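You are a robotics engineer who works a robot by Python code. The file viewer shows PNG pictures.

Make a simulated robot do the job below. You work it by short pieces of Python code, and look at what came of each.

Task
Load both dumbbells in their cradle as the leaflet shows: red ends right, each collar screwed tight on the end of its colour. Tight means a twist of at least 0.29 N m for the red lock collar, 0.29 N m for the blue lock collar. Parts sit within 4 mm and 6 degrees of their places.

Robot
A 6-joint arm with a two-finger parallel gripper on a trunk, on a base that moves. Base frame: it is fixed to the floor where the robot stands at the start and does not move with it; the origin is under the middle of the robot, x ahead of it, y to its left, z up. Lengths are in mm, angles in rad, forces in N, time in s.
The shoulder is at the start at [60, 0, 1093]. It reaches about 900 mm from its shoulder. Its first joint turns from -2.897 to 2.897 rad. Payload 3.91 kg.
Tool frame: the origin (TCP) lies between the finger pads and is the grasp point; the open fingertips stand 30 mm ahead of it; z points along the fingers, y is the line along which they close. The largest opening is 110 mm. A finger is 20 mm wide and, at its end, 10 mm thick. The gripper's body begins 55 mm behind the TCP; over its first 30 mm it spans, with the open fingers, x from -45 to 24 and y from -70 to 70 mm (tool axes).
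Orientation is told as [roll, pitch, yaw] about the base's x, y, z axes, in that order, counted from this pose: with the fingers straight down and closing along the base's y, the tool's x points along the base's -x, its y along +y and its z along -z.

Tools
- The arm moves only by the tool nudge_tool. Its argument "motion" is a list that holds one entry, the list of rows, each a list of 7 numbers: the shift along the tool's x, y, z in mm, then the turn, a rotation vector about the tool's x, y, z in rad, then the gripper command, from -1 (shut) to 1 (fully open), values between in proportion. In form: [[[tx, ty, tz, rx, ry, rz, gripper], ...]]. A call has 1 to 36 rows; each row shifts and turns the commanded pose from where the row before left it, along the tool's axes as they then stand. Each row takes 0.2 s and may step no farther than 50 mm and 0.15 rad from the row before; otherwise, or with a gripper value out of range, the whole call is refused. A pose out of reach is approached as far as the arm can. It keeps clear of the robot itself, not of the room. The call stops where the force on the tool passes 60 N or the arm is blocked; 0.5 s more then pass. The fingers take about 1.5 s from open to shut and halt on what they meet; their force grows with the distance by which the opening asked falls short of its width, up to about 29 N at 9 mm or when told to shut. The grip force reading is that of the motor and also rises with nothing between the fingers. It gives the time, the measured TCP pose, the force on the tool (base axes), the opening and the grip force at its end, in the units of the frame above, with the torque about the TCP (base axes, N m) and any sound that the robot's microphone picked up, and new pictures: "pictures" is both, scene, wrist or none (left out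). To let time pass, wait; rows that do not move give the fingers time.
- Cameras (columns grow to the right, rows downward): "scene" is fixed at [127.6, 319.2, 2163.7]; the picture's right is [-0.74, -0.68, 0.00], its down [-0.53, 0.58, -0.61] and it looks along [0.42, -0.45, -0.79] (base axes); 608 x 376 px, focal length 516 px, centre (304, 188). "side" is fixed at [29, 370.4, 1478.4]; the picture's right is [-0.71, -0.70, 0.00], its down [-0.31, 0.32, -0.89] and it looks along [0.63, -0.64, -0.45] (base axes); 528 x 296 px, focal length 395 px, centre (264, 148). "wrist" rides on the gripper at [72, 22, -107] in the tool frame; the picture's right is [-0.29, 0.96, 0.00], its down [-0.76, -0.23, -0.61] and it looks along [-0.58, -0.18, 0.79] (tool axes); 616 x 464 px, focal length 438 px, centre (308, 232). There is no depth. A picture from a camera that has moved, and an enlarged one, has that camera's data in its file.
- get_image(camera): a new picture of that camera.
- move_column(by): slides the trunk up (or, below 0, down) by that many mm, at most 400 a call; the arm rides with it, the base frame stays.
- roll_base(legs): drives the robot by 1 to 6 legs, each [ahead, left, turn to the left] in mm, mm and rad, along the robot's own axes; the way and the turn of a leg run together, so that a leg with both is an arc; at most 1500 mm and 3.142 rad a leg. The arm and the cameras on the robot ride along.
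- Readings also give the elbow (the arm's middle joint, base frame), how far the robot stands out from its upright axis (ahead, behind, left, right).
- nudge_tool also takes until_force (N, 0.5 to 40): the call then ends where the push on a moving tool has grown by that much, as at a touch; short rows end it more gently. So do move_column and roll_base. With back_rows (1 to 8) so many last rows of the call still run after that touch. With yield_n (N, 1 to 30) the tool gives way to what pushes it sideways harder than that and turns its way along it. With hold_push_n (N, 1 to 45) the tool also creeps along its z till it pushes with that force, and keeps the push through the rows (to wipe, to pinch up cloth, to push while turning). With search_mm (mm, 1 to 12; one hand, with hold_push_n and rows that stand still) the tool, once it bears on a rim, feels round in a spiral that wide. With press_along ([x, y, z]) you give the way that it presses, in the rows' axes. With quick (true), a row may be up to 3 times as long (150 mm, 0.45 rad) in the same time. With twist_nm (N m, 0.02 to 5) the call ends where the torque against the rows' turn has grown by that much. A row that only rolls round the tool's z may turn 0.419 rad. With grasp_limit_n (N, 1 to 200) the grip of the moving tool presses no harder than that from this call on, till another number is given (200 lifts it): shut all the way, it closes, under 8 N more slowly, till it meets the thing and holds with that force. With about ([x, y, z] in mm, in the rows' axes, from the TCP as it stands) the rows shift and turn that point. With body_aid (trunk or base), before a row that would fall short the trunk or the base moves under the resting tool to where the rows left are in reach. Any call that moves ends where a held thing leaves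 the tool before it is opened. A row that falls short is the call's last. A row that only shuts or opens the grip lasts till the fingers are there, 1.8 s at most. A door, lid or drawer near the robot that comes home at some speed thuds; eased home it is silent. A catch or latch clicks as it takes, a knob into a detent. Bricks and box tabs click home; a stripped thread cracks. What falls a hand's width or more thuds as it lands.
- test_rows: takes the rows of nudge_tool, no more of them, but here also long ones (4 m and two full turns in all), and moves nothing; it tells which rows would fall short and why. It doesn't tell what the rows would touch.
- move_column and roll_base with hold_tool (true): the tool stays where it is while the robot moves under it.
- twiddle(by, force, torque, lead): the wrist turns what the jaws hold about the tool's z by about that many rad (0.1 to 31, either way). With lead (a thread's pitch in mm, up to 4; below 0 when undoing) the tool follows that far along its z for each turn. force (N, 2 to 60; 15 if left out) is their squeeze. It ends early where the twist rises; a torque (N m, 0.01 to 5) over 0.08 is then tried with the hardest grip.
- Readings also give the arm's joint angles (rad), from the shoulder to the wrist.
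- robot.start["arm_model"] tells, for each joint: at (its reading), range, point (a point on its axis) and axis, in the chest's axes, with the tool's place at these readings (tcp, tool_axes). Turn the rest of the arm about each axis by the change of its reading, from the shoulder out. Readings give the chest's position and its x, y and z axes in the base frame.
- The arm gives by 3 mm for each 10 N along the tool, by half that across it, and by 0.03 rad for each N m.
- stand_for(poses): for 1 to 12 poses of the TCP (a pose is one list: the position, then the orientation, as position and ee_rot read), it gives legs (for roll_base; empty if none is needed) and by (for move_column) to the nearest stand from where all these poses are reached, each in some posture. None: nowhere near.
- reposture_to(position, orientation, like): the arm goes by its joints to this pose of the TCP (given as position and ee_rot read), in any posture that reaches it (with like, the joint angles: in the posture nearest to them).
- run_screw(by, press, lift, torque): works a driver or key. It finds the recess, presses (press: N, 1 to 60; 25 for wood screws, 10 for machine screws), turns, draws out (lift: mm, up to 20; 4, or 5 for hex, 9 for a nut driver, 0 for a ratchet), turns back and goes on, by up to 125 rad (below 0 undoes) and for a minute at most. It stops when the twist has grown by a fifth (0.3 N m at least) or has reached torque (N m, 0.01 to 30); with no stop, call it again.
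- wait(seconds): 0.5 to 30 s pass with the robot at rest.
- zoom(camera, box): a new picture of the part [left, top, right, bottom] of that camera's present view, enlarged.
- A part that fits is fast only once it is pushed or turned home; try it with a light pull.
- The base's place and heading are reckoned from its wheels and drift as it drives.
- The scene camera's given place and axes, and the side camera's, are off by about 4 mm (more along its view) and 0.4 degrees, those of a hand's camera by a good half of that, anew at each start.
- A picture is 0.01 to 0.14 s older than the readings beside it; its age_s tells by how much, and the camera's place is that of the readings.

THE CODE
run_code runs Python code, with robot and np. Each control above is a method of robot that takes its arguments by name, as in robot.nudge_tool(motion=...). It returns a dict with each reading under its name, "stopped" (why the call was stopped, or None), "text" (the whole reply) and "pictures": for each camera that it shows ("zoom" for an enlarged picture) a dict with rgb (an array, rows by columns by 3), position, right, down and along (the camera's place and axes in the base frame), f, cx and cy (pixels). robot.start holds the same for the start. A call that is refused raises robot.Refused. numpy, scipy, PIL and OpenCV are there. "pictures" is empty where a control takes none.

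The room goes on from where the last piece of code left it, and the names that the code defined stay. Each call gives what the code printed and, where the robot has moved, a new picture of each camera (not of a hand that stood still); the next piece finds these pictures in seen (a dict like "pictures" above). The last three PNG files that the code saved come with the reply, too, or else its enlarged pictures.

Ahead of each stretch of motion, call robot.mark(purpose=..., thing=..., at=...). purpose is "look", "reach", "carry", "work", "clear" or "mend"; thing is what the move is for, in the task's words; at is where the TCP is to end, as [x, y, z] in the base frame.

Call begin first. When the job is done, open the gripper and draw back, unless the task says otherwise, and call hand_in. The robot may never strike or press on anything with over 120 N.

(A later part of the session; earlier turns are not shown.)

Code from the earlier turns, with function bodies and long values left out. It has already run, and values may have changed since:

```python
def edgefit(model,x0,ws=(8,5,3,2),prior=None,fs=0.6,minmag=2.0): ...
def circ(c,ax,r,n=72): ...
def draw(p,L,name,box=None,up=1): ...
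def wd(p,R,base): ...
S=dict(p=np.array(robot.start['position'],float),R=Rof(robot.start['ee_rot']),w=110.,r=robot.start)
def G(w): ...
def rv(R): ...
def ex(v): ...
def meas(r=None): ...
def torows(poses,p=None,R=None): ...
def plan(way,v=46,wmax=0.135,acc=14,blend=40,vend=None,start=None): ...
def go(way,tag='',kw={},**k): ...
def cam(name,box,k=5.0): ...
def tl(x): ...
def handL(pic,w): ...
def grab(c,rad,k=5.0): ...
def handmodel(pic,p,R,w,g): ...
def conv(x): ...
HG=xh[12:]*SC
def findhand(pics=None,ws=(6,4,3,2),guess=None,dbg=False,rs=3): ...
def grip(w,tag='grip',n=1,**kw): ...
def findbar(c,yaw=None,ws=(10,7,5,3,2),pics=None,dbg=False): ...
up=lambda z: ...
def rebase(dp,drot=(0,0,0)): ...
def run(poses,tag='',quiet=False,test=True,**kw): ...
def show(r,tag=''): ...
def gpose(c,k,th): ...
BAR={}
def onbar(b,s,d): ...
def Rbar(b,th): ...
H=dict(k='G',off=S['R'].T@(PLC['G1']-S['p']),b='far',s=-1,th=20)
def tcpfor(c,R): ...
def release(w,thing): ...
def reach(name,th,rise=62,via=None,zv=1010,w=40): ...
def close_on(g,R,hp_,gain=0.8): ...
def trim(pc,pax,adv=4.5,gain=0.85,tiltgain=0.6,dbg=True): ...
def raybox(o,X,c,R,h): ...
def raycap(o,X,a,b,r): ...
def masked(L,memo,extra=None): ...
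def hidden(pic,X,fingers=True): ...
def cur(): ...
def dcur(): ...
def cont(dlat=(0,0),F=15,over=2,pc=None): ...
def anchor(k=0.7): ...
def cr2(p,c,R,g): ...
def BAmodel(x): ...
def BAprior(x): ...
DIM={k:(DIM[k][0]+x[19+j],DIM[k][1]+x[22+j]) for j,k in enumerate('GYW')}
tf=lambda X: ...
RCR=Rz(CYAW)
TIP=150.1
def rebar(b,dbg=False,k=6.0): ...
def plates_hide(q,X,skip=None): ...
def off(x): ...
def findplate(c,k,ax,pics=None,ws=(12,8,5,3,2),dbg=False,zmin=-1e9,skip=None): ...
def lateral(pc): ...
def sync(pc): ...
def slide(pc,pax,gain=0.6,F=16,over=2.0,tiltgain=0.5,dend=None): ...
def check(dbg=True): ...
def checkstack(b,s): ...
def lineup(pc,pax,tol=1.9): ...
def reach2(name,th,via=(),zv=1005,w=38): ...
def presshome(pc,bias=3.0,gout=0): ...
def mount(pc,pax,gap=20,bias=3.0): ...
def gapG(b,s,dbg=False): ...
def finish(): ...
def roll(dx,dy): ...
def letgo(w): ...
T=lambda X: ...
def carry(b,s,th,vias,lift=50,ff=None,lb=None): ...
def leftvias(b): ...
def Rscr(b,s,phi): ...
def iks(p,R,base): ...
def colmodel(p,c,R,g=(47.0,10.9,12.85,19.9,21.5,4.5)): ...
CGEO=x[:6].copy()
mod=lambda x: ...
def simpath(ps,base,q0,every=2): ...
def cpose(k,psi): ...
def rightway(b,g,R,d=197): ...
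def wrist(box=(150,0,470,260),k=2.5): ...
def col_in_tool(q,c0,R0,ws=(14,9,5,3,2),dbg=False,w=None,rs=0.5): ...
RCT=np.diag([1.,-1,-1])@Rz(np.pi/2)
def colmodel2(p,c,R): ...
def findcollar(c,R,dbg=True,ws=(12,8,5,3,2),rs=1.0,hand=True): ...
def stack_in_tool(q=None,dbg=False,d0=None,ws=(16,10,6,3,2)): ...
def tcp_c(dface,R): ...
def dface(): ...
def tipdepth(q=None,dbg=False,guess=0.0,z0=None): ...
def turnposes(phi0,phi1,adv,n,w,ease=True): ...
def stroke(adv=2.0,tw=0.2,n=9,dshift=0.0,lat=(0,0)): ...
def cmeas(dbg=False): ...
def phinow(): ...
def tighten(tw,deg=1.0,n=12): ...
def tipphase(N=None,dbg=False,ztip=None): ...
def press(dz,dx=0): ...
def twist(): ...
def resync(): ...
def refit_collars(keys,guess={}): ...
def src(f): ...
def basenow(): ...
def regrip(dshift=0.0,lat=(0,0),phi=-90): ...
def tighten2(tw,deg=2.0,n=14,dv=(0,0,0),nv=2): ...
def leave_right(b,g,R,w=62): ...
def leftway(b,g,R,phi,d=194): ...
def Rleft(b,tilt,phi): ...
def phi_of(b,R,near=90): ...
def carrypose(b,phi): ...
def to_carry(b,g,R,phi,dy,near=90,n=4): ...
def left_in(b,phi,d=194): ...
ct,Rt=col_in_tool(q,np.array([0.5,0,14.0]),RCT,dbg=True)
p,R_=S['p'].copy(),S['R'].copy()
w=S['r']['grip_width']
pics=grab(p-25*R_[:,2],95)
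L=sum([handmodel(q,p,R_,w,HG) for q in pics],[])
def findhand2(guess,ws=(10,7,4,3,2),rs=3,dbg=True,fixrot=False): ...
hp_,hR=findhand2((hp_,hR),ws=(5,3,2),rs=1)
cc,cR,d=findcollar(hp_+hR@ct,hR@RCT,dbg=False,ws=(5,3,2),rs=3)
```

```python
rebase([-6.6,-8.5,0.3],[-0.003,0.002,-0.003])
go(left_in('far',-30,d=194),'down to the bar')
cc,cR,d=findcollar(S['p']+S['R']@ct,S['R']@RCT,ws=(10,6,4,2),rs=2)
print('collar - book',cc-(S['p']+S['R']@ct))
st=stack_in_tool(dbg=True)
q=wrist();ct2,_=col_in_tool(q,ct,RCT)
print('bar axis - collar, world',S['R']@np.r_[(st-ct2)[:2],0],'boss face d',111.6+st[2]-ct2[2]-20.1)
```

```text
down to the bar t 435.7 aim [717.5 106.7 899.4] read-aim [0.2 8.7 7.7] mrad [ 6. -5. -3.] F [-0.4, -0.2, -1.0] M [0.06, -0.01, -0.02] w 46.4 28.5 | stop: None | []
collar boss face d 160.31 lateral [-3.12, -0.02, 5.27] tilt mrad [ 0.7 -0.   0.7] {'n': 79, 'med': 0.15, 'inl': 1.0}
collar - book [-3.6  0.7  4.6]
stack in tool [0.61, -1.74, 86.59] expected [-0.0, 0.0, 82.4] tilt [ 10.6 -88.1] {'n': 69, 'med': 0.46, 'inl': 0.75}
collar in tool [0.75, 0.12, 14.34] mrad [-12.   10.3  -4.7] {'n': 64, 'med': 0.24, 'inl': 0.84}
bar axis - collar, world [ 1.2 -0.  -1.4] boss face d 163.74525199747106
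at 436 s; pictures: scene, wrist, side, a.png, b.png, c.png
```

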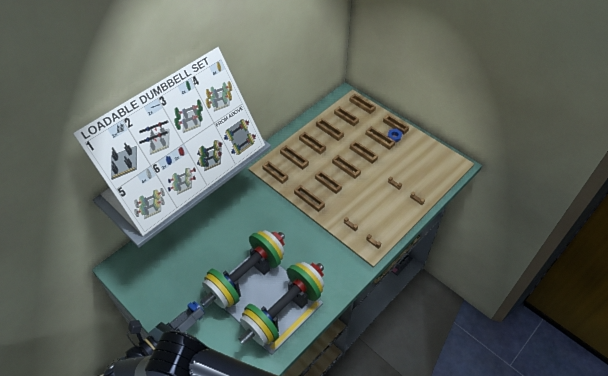

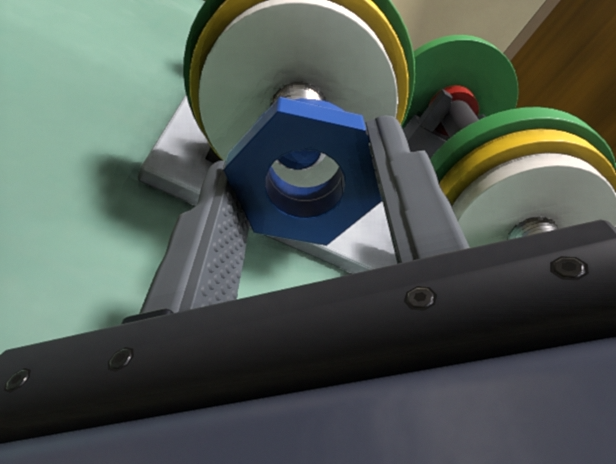

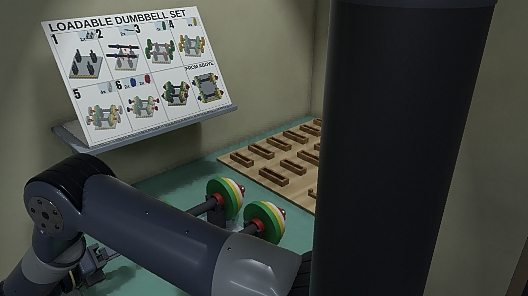

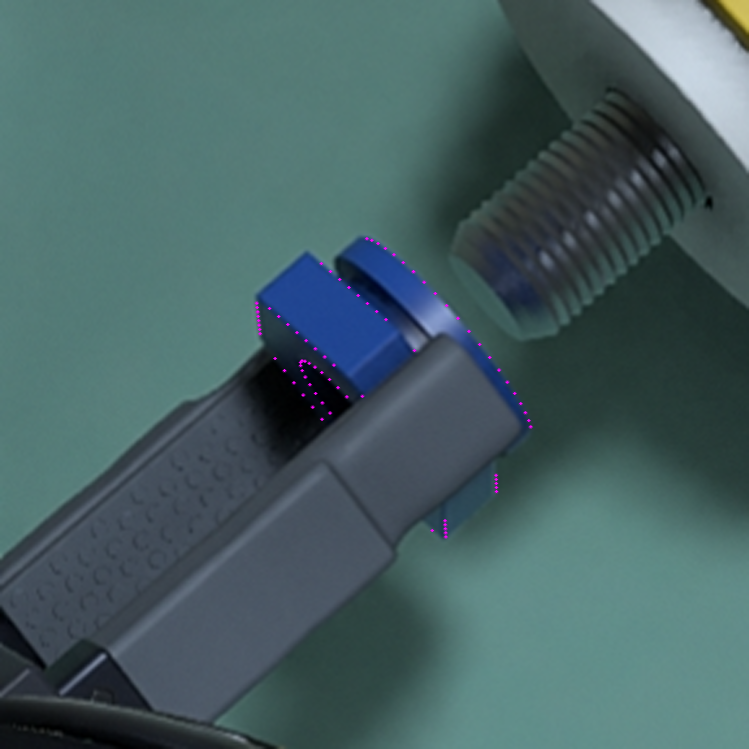

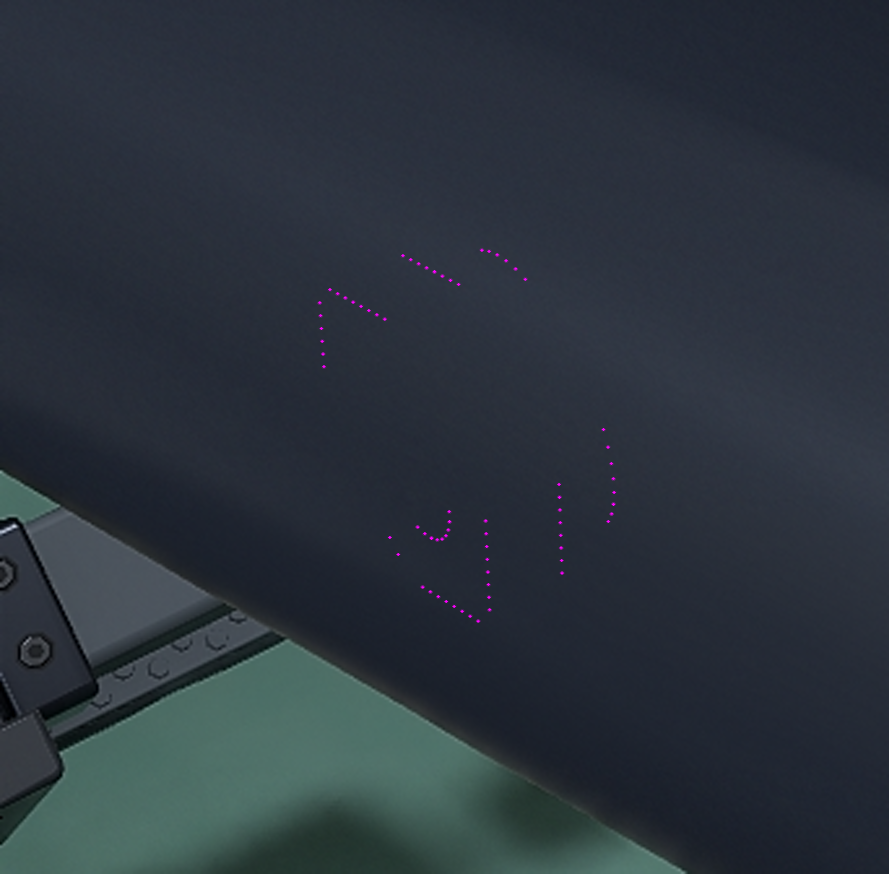

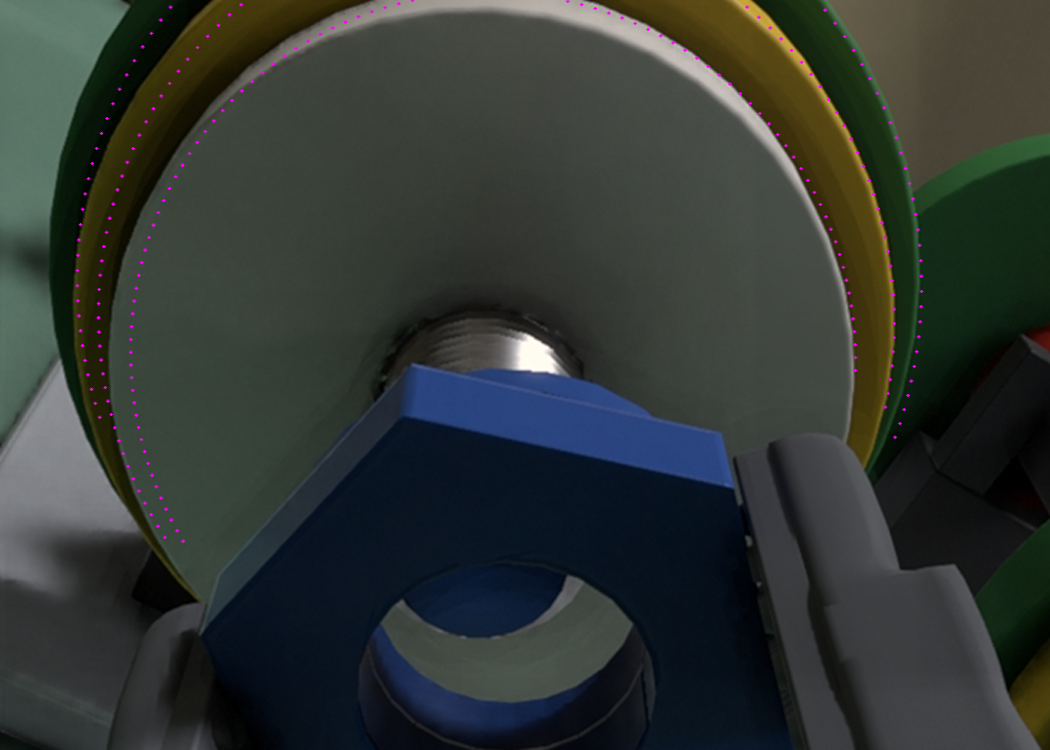

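```python
def locate(guess=(0,0,0),ws=(12,8,5,3,2),rs=2.0,dbg=True,side=False,usehand=True):
    "hand pose from the scene picture of collar and hand, and the hand camera's picture of plates and bar tip"
    b,s=H['b'],H['s'];p0,R0=S['p']+np.array(guess,float),S['R'];ct=H['ct'];w=S['r']['grip_width'];ax=s*BAR[b][1]
    pics=grab(p0+R0@[0,0,0.],75,6.0)[:2 if side else 1];qw=wrist((160,0,460,235));memo={};mw={}
    def oth(q,X):
        m=plates_hide(q,X)
        for c0,a in BAR.values(): m|=raycap(q['position'],X,c0-a*139,c0+a*139,12.7)
        return m
    def mod(x):
        p=p0+x[:3];R=ex(x[3:]/100)@R0
        L=masked(sum([colmodel2(q,p+R@ct,R@RCT) for q in pics],[]),memo,oth)
        a=R.T@ax;T_=lambda d,dz=0:R.T@(onbar(b,s,d)+up(dz)-p);o=qw['position']
        for i,(d,rad,dz,n) in enumerate(((111.6,DIM['W'][0],-0.85,160),(98.6,DIM['Y'][0],-0.85,120),(84.6,DIM['G'][0],-0.85,120),(TIP,9.43,0,60))):
            X,T,_=circ(T_(d,dz),a,rad,n)
            if i not in mw:
                h=raybox(o,X,np.array([0,0,-79.]),np.eye(3),[23.5,56,24.5])
                for s_ in(1,-1): h|=raybox(o,X,np.array([0,s_*(w/2+7.7),-12.]),np.eye(3),[11.5,8,43])
                def rad_at(z): u=(z-o[2])/(X[:,2]-o[2]);return np.linalg.norm((o+u[:,None]*(X-o))[:,:2]-ct[:2],axis=1),u
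                r1,u1=rad_at(ct[2]);r2,u2=rad_at(ct[2]+9);r3,u3=rad_at(ct[2]+20.1)
                if i<3: h|=(r1<28.5)|(r2<28.5)|(r3<23)
                else: h|=((r1>10.3)&(u1<1))|((r2>10.3)&(u2<1))|((r3>12.2)&(u3<1))
                for j,(dd,rr) in enumerate(((111.6,DIM['W'][0]),(98.6,DIM['W'][0]),(98.6,DIM['Y'][0]),(84.6,DIM['Y'][0]))):
                    if i<3 and j<2*i:
                        cc=T_(dd,-0.85);u=((cc-o)@a)/((X-o)@a);h|=np.linalg.norm(o+u[:,None]*(X-o)-cc,axis=1)<rr+1.0
                mw[i]=~h
            L.append((qw,X,T,mw[i]))
        return L
    x,inf=edgefit(mod,np.zeros(6),ws=ws,prior=lambda x:x[3:]*rs)
    if dbg: draw(pics[0],mod(x),'a.png',up=2.2);draw(qw,mod(x),'c.png',up=1.4)
    p=p0+x[:3];R=ex(x[3:]/100)@R0;f=p+R@(ct+[0,0,CGEO[3]]);d=(f-BAR[b][0])@ax
    print('hand - book',(p-S['p']).round(2).tolist(),'mrad',x[3:]*10,'| boss face d',round(d,2),'lateral',(RCR.T@(f-onbar(b,s,d))).round(2).tolist(),inf)
    return p,R,d
p_,R_,d=locate((-2.5,0.3,3))
```

```text
hand - book [-2.58, 0.42, 2.74] mrad [ 8.8  0.1 -4.6] | boss face d 160.03 lateral [-2.31, -0.01, 3.11] {'n': 176, 'med': 0.31, 'inl': 0.94}
at 436 s; pictures: a.png, c.png
```

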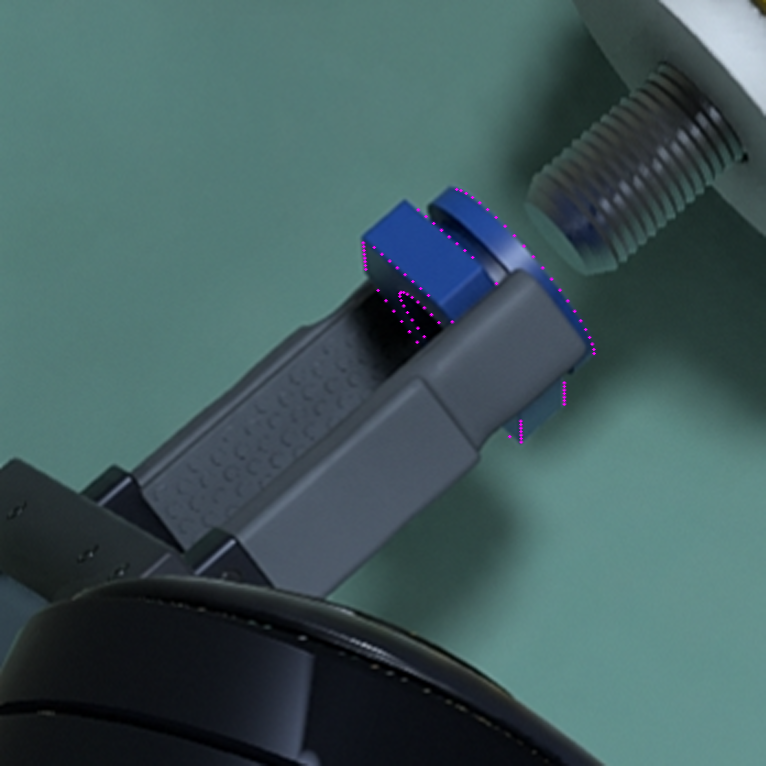

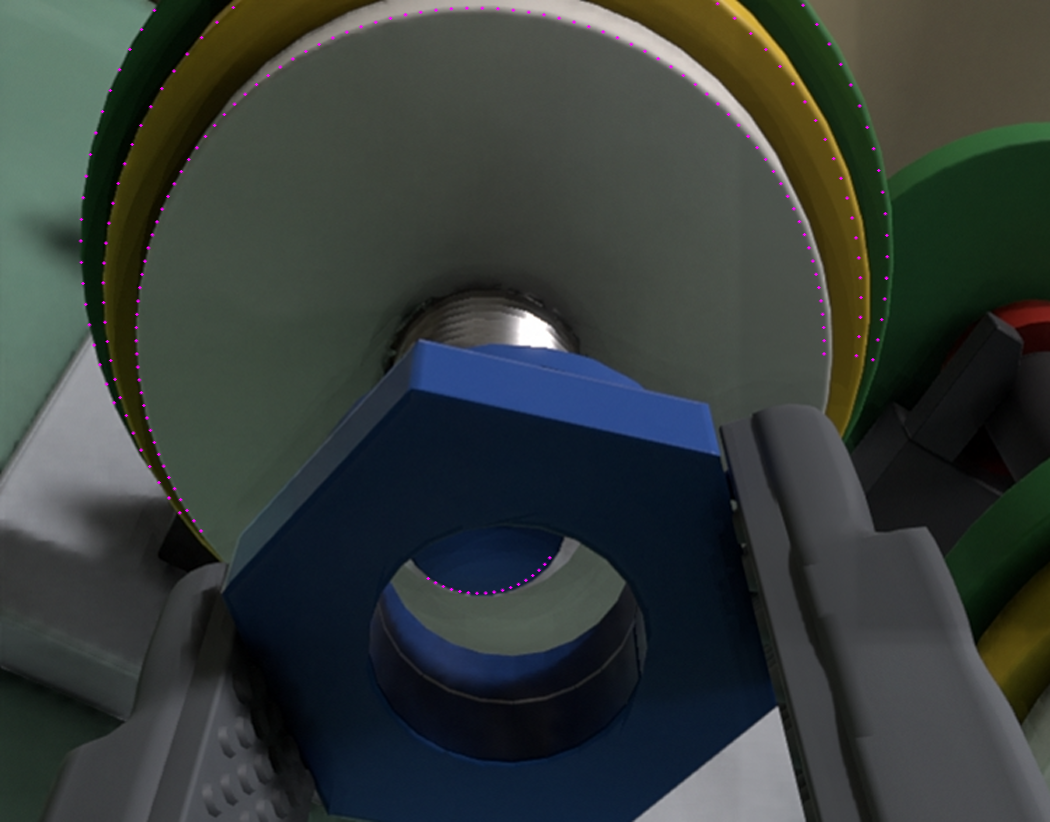

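```python
Rs=Rscr('far',1,-30)
rebase((p_-S['p'])*np.array([0.8,1,0.65]),0.6*rv(R_@S['R'].T))
robot.mark(purpose='carry',thing='blue lock collar',at=[float(v) for v in tcp_c(131.7,Rs)])
r=go([dict(p=tcp_c(156,Rs),R=Rs,v=4,b=2),dict(p=tcp_c(141,Rs),R=Rs,v=4)],'slide',kw=dict(until_force=6))
p_,R_,d=locate(ws=(8,5,3,2))
```

```text
slide t 437.2 aim [716.7  88.1 898.8] read-aim [1.4 9.7 5. ] mrad [-1. -2.  2.] F [1.2, -0.4, -3.0] M [0.07, 0.02, 0.04] w 46.4 28.1 | stop: None | []
hand - book [-0.45, 0.86, 0.58] mrad [ 4.6  0.7 -6.1] | boss face d 141.85 lateral [-0.68, -0.0, 0.42] {'n': 162, 'med': 0.44, 'inl': 0.93}
at 437 s; pictures: scene, wrist, side, a.png, c.png
```

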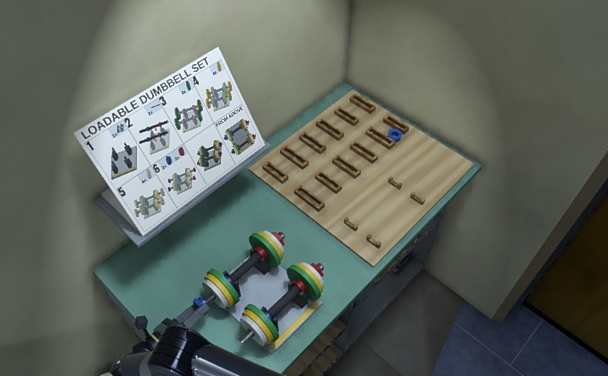

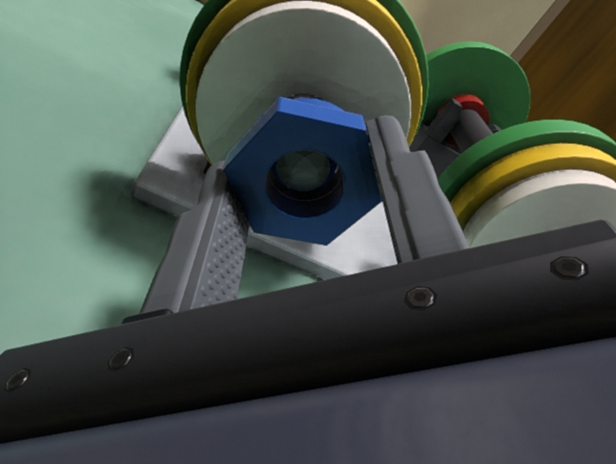

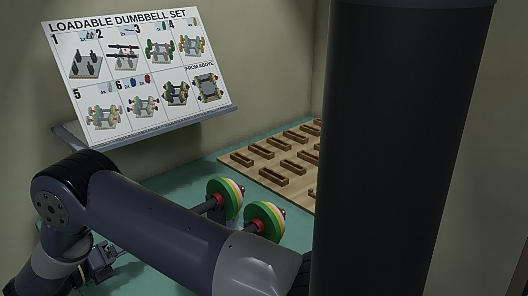

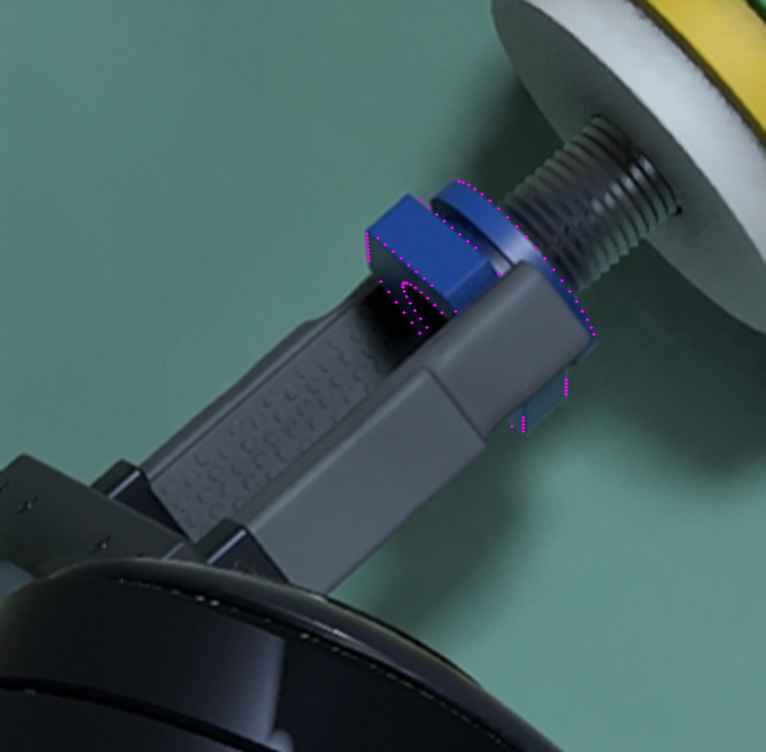

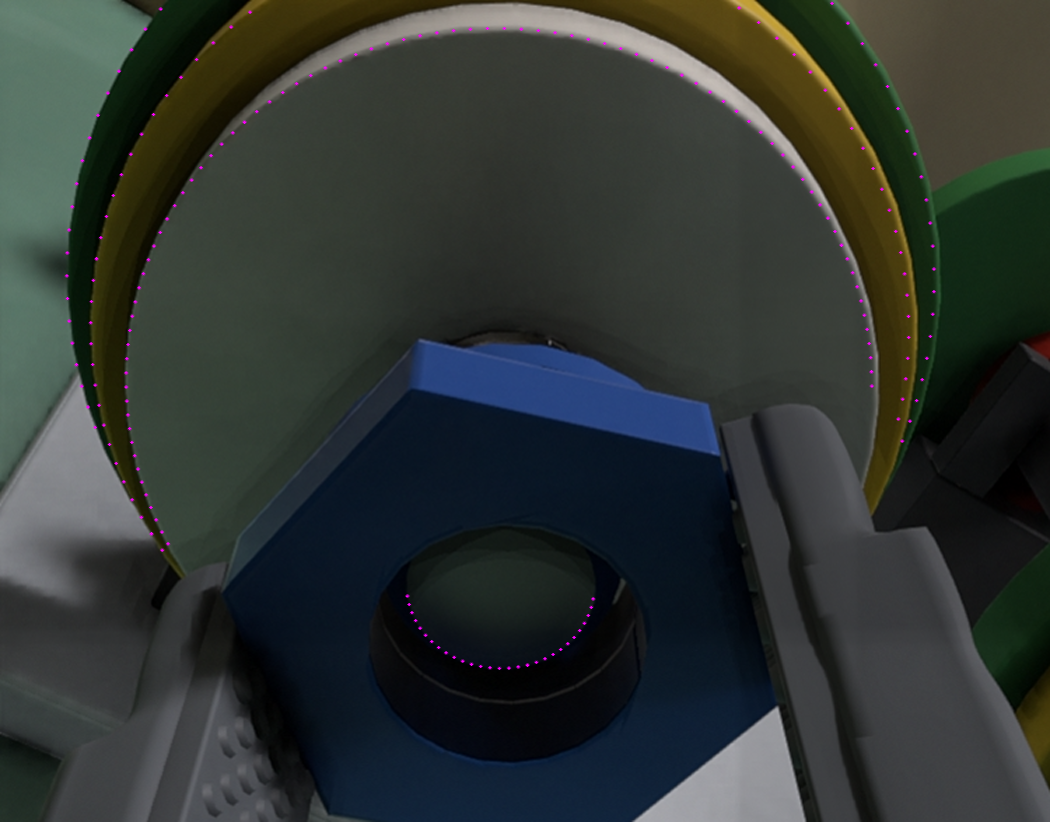

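```python
rebase((p_-S['p'])*np.array([0.8,0.7,0.8])+[0,0,0.2],0.5*rv(R_@S['R'].T))
r=go([dict(p=tcp_c(130.4,Rs),R=Rs,v=4)],'slide',kw=dict(until_force=6))
p_,R_,d0=locate(ws=(8,5,3,2),dbg=False)
ax=BAR['far'][1];push=float(np.array(r['force'])@ax);print('push',push)
if not r['stopped'] and d0<132.5:
    robot.mark(purpose='work',thing='blue lock collar',at=[float(v) for v in tcp_c(111.5,Rs)])
    r=run(turnposes(-30,90,1.6 if push>2 else 2.2,8,0),'turn',twist_nm=0.25)
    p_,R_,d=locate(ws=(8,5,3,2));print('book',dface(),'twist',twist())
```

```text
slide t 438.6 aim [716.5  78.2 898.8] read-aim [2.4 9.1 4.8] mrad [-1. -2.  4.] F [2.7, 0.2, -2.6] M [0.11, 0.02, 0.12] w 46.4 28.6 | stop: stopped in row 3: the force on the tool changed by as much as was asked; the commanded pose now lies on the row's line, as far along as the tool got | []
hand - book [-0.11, 0.77, -0.14] mrad [ 1.7  0.7 -3.5] | boss face d 131.88 lateral [-0.27, -0.0, -0.16] {'n': 178, 'med': 0.38, 'inl': 0.95}
push 0.2517815319667706
at 439 s; pictures: scene, wrist, side, 1582_zoom.png, 1583_zoom.png, 1584_zoom.png
```

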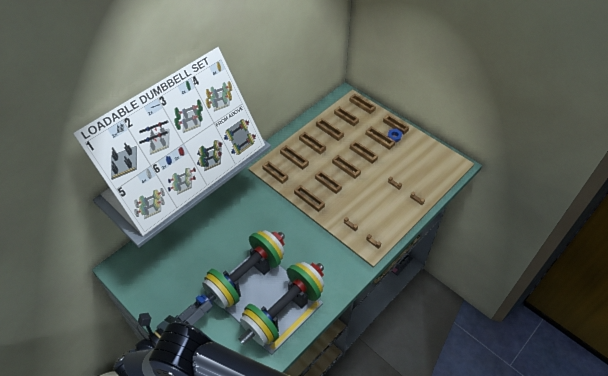

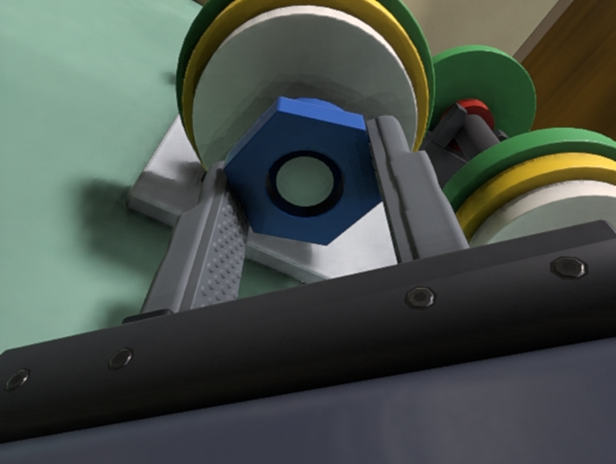

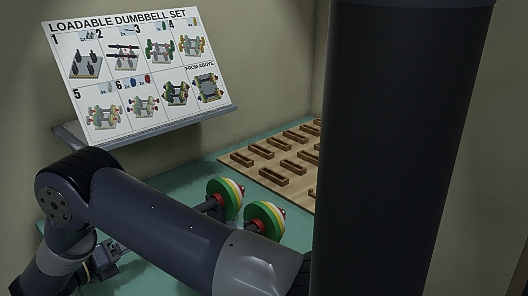

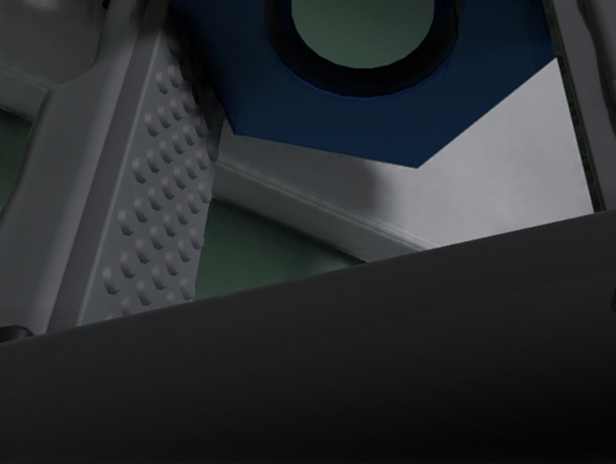

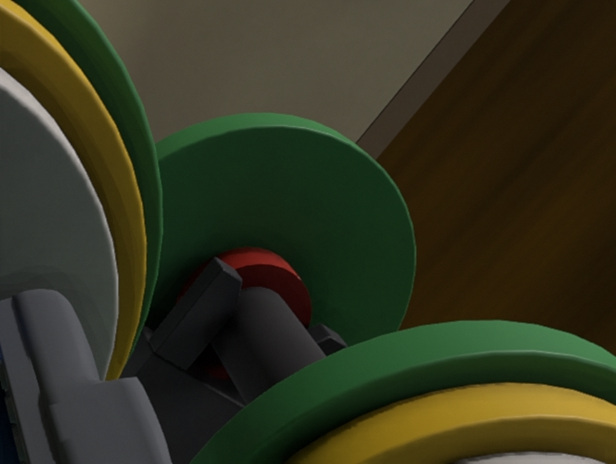

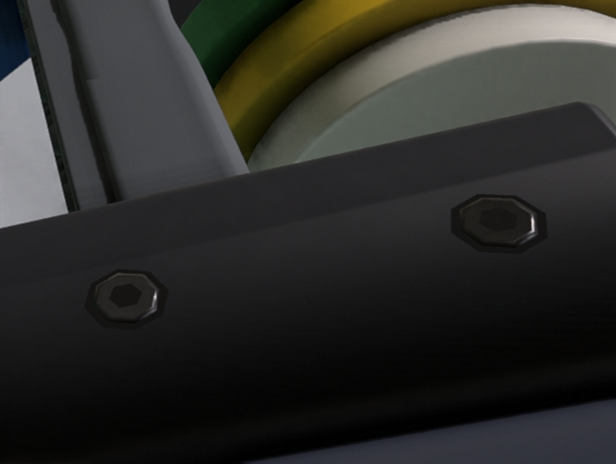

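```python
robot.mark(purpose='work',thing='blue lock collar',at=[float(v) for v in tcp_c(111.5,Rs)])
S['p']=S['p'];p00=S['p'].copy()
ps=turnposes(-30,90,1.67,8,0);ps=[(p+S['R'][:,2]*0.8+np.array([0.5,0,-0.3])*min(1,(i+1)/2),R_,w) for i,(p,R_,w) in enumerate(ps)]
r=run(ps,'turn',twist_nm=0.25)
p_,R_,d=locate(ws=(8,5,3,2));print('book',dface(),'twist',twist())
```

```text
turn t 440.6 aim [718.2  75.7 899.1] read-aim [ 2.2 10.3  5.6] mrad [-5. -4. -1.] F [3.3, 3.2, -2.4] M [0.11, 0.03, -0.02] w 46.4 29.2 | stop: None | []
hand - book [0.6, -0.22, 0.24] mrad [-3.7 -0.6  2.1] | boss face d 128.45 lateral [1.14, 0.01, 0.1] {'n': 193, 'med': 0.4, 'inl': 0.87}
book 128.65379030433115 twist 0.03212381803611066
at 441 s; pictures: scene, wrist, side, a.png, c.png
```

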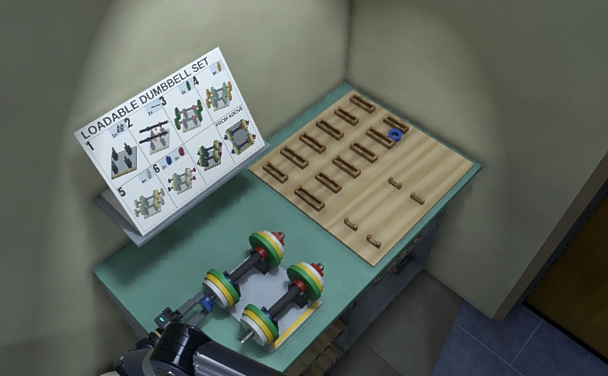

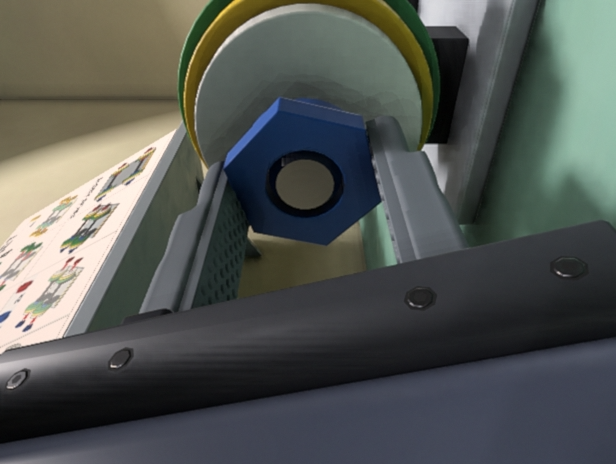

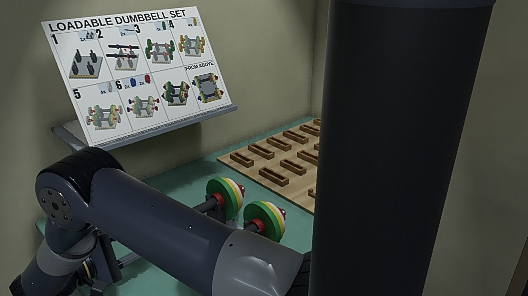

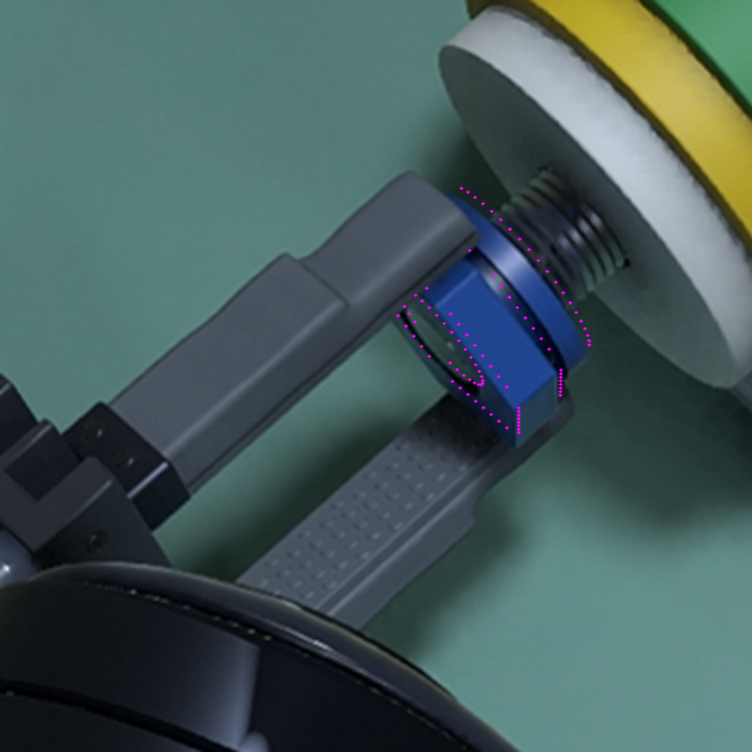

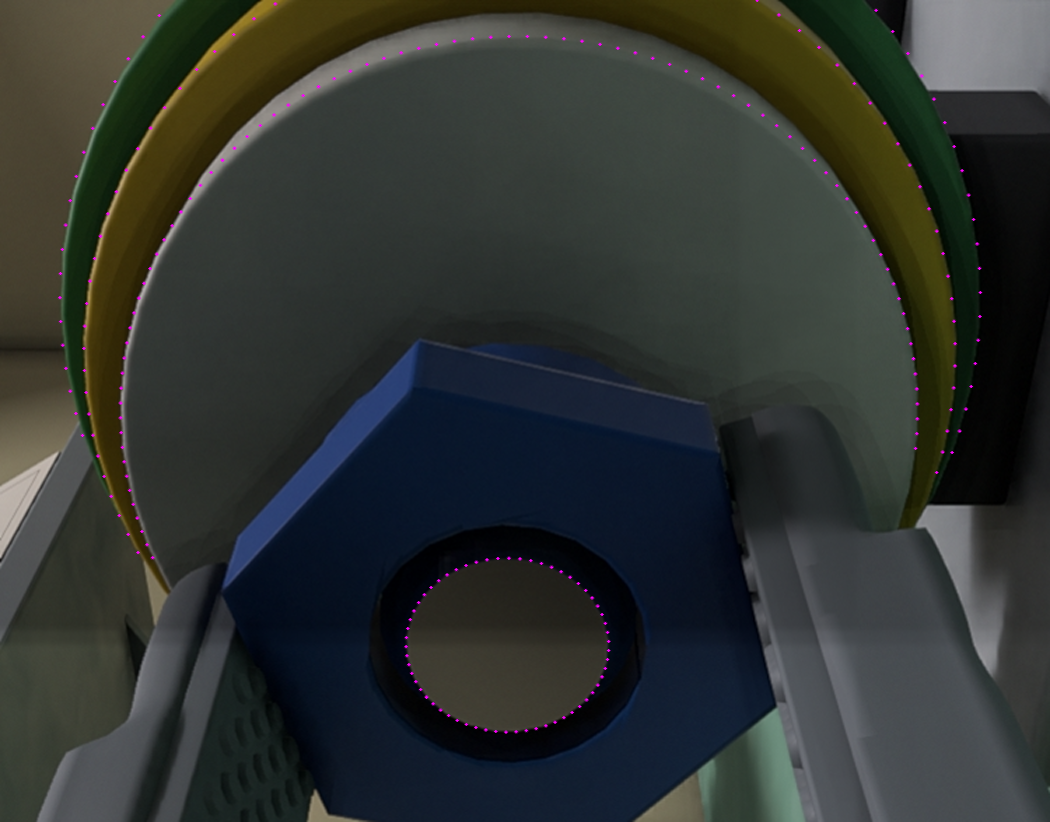

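```python
for gy in(1.5,3.0):
    p_,R_,d=locate((-0.3,gy,0),ws=(6,4,3,2))
print(tipdepth(guess=-0.3))
```

```text
hand - book [-0.45, 1.56, 0.2] mrad [1.5 0.5 1.8] | boss face d 130.21 lateral [0.05, 0.0, -0.11] {'n': 198, 'med': 0.38, 'inl': 0.93}
hand - book [-0.61, 1.62, 0.23] mrad [2.5 0.4 5.1] | boss face d 130.26 lateral [-0.0, -0.0, -0.12] {'n': 200, 'med': 0.3, 'inl': 0.88}
collar in tool [0.85, 0.32, 14.21] mrad [ 3.2  4.9 -0.3] {'n': 62, 'med': 0.38, 'inl': 1.0}
tip out [0.74, 0.52, 0.05] {'n': 51, 'med': 0.13, 'inl': 0.98} -> boss face d 129.24
(np.float64(129.2439490169268), array([ 0.9,  0.3, 14.2]))
at 441 s; pictures: a.png, c.png
```

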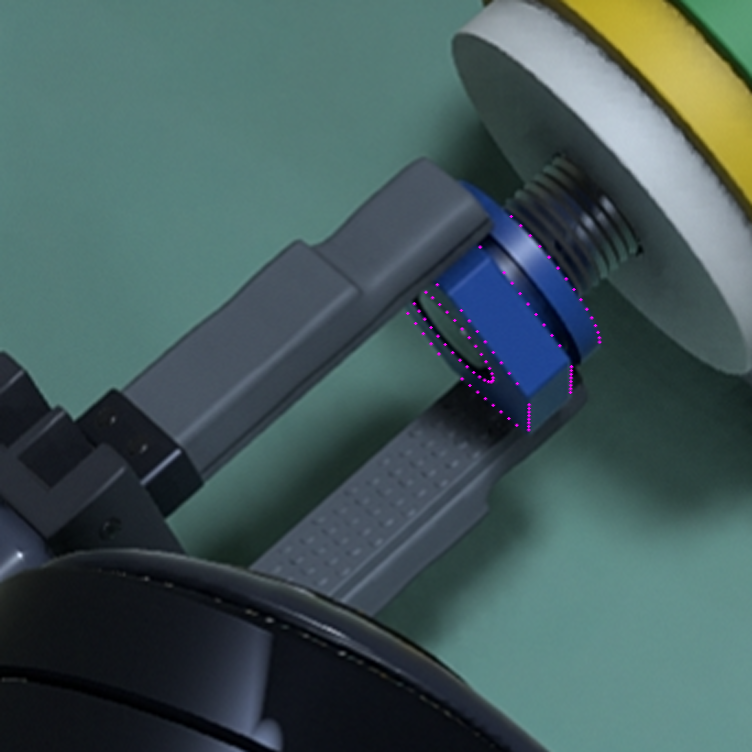

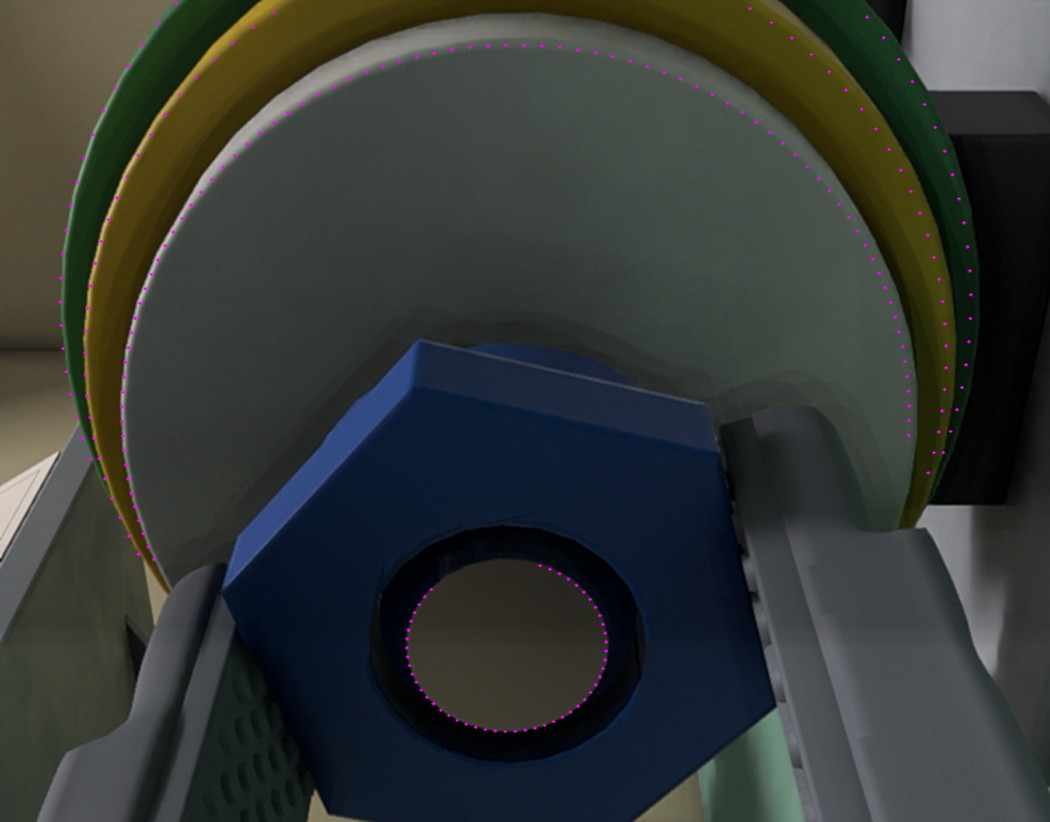

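```python
def lmeas(dbg=False,gy=0.7):
    b,s=H['b'],H['s'];f=S['p']+S['R']@(H['ct']+[0,0,CGEO[3]]);e=onbar(b,s,dface()+gy)-f
    return locate(e,ws=(6,4,3,2),dbg=dbg)[2]
for i in range(3):
    r=stroke(2.5,dshift=0.9 if i==0 else 0,lat=(1.1,-0.5) if i==0 else (0,0))
    d=lmeas(i==2);print('   book',round(dface(),2),'twist',round(twist(),3))
    if r['stopped'] or np.abs(r['force']).max()>8: break
```

```text
regrip t 444.4 aim [718.1  76.6 898.9] read-aim [2.5 9.2 5.6] mrad [-6. -0.  4.] F [2.1, -0.7, 3.3] M [0.03, 0.0, -0.01] w 46.4 28.7 | stop: None | []
turn t 446.7 aim [718.   74.1 898.9] read-aim [-0.   9.1  6. ] mrad [-1. -2. -7.] F [-1.5, -0.4, 7.7] M [0.25, 0.02, -0.22] w 46.4 28.8 | stop: None | []
hand - book [-0.48, 0.42, 0.39] mrad [-9.6  0.3 -4.2] | boss face d 127.46 lateral [0.46, 0.0, 0.21] {'n': 152, 'med': 0.39, 'inl': 0.85}
   book 127.05 twist 0.025
regrip t 450.9 aim [718.   74.1 898.9] read-aim [2.9 9.  4.4] mrad [-4. -4.  3.] F [2.0, 0.0, 2.6] M [0.04, 0.0, 0.02] w 46.4 28.7 | stop: None | []
turn t 453.2 aim [718.   71.6 898.9] read-aim [0.9 9.3 6.1] mrad [-2. -7. -6.] F [-4.0, 1.6, 3.9] M [0.31, 0.06, -0.24] w 46.4 29.0 | stop: None | []
hand - book [-1.51, 0.86, 0.89] mrad [ 1.4 -0.2  8.3] | boss face d 125.38 lateral [-0.14, -0.0, 0.34] {'n': 157, 'med': 0.23, 'inl': 0.91}
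   book 124.54 twist 0.066
regrip t 457.4 aim [718.   71.6 898.9] read-aim [1.  9.7 6.1] mrad [-4. -1.  3.] F [-3.0, 0.8, -0.1] M [0.0, -0.04, -0.01] w 46.4 28.7 | stop: None | []
turn t 459.7 aim [717.9  69.1 898.9] read-aim [ 1.7 10.7  5.2] mrad [-0. -5. -5.] F [2.6, -0.1, 2.1] M [0.19, 0.02, -0.23] w 46.4 28.7 | stop: None | []
hand - book [-1.04, 0.66, 0.11] mrad [-7.  -0.4  9.4] | boss face d 122.68 lateral [0.36, 0.0, -0.16] {'n': 187, 'med': 0.29, 'inl': 0.95}
   book 122.04 twist 0.024
at 460 s; pictures: scene, wrist, side, a.png, c.png
```

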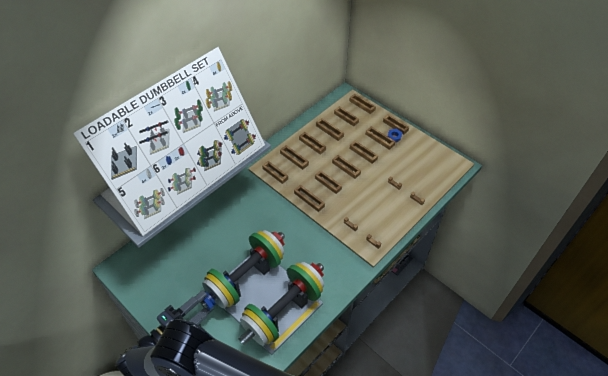

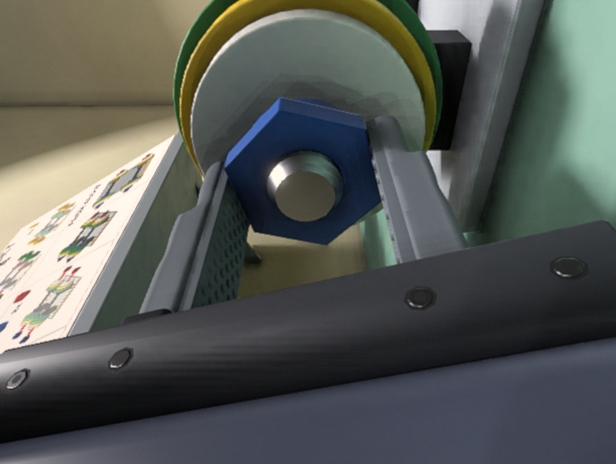

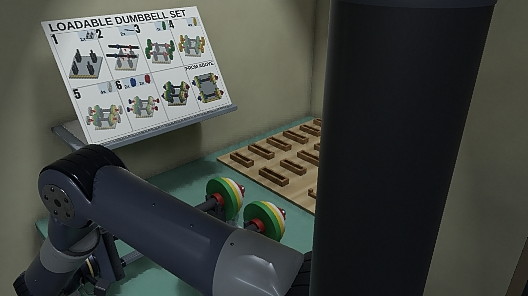

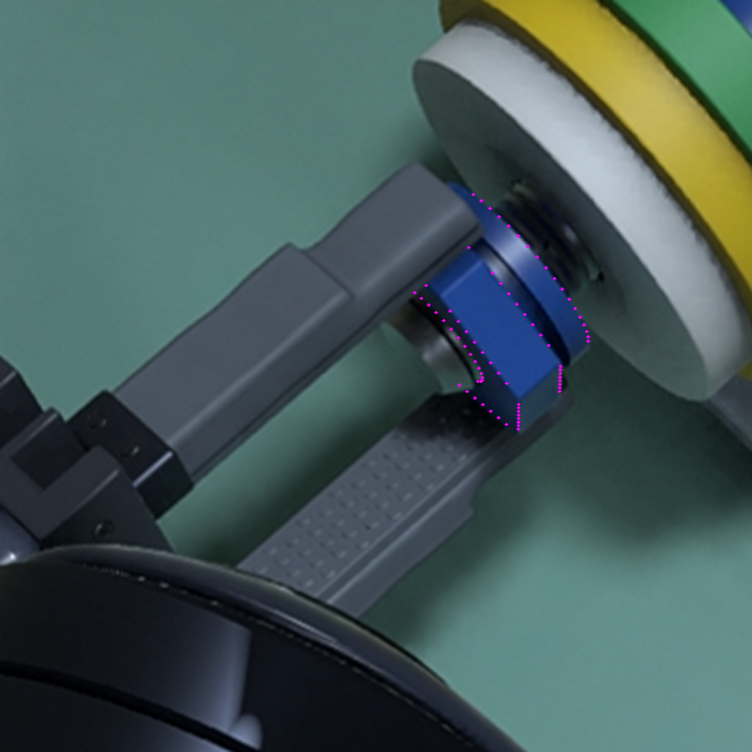

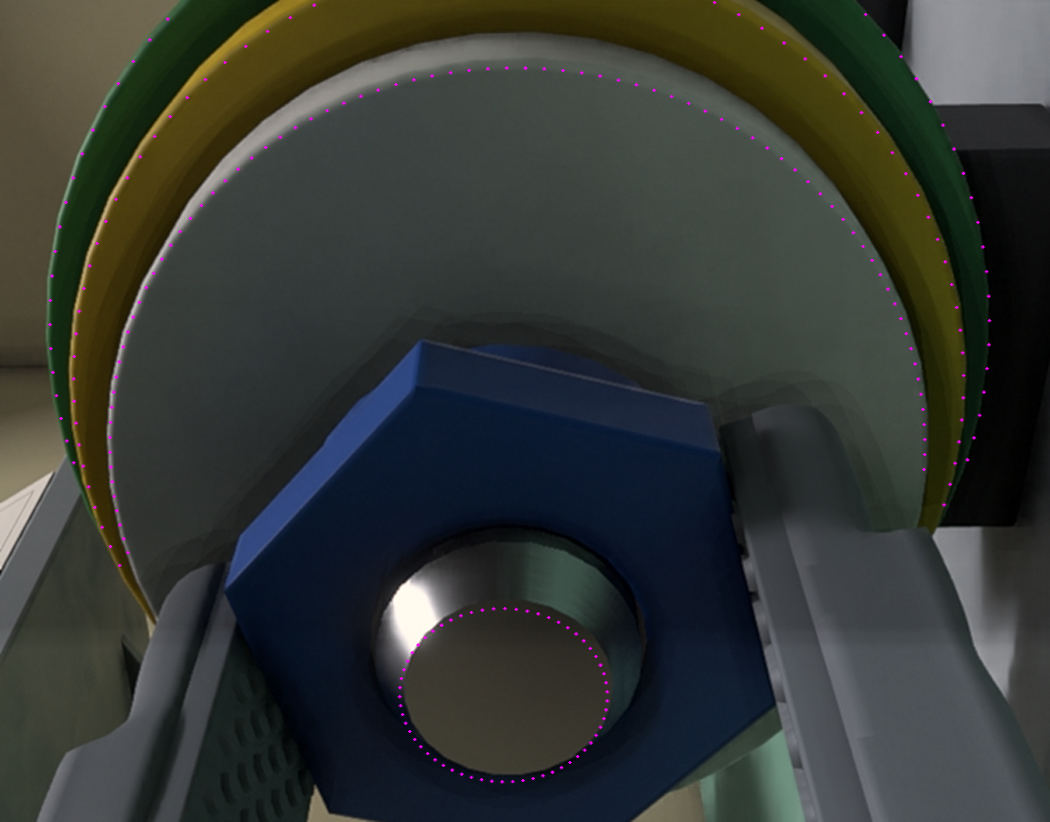

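```python
for i in range(4):
    r=stroke(2.5,lat=(0,0.6) if i==0 else (0,0),n=9 if i<3 else 11,tw=0.2 if i<3 else 0.25)
    d=lmeas(i==3);print('   book',round(dface(),2),'twist',round(twist(),3))
    if r['stopped'] or np.abs(r['force']).max()>9: break
q=wrist();col_in_tool(q,H['ct'],RCT)
```

```text
regrip t 463.1 aim [717.9  69.1 899.5] read-aim [2.3 9.6 5.3] mrad [-4.  2.  4.] F [2.7, -0.7, 0.1] M [-0.02, -0.05, 0.01] w 46.4 28.7 | stop: None | []
turn t 465.3 aim [717.9  66.6 899.5] read-aim [1.3 9.8 5.8] mrad [ 2. -0. -6.] F [-2.5, -0.3, -0.2] M [0.16, 0.01, -0.26] w 46.4 28.7 | stop: None | []
hand - book [-1.09, 0.45, 0.24] mrad [ 0.  0. -1.] | boss face d 119.96 lateral [-0.04, -0.0, 0.34] {'n': 164, 'med': 0.38, 'inl': 0.96}
   book 119.53 twist 0.013
regrip t 468.8 aim [717.9  66.6 899.5] read-aim [1.2 9.5 5.7] mrad [-6. -1.  5.] F [-0.7, 1.4, 0.0] M [0.02, -0.01, -0.04] w 46.4 29.0 | stop: None | []
turn t 471.0 aim [717.8  64.1 899.5] read-aim [2.  9.7 5.1] mrad [ 2. -3. -5.] F [0.3, -2.2, 0.6] M [0.32, 0.04, -0.31] w 46.4 29.3 | stop: None | []
hand - book [-1.3, 0.74, 0.06] mrad [ 3.1 -0.2  4.7] | boss face d 117.74 lateral [-0.06, -0.0, 0.05] {'n': 215, 'med': 0.35, 'inl': 0.92}
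   book 117.02 twist 0.046
regrip t 474.5 aim [717.8  64.1 899.5] read-aim [ 1.3 10.4  4.5] mrad [-6. -0.  9.] F [-0.5, -0.8, 0.7] M [-0.06, -0.02, 0.0] w 46.4 29.3 | stop: None | []
turn t 476.8 aim [717.8  61.6 899.5] read-aim [ 0.1 10.6  7. ] mrad [-0. -6. -2.] F [-2.7, 0.3, 0.7] M [0.2, 0.06, -0.25] w 46.4 28.9 | stop: None | []
hand - book [-1.51, 0.83, 0.35] mrad [-3.1 -0.3  7. ] | boss face d 115.32 lateral [-0.19, -0.0, 0.56] {'n': 171, 'med': 0.37, 'inl': 0.92}
   book 114.52 twist 0.064
regrip t 480.2 aim [717.8  61.6 899.5] read-aim [0.1 9.1 6.4] mrad [-3. -3.  9.] F [3.3, -0.1, 0.0] M [-0.03, 0.0, 0.0] w 46.4 28.3 | stop: None | []
turn t 482.8 aim [717.7  59.1 899.5] read-aim [0.9 8.9 6.2] mrad [ 1. -3. -9.] F [0.2, -2.3, 0.6] M [0.29, 0.05, -0.22] w 46.4 28.3 | stop: None | []
hand - book [-1.01, 0.7, 0.03] mrad [ 2.8 -0.3  0.2] | boss face d 112.7 lateral [0.07, 0.0, 0.03] {'n': 199, 'med': 0.4, 'inl': 0.91}
   book 112.01 twist 0.056
collar in tool [0.24, 0.4, 13.88] mrad [16.  -0.3  8.3] {'n': 57, 'med': 0.26, 'inl': 0.88}
at 483 s; pictures: scene, wrist, side, a.png, c.png
```

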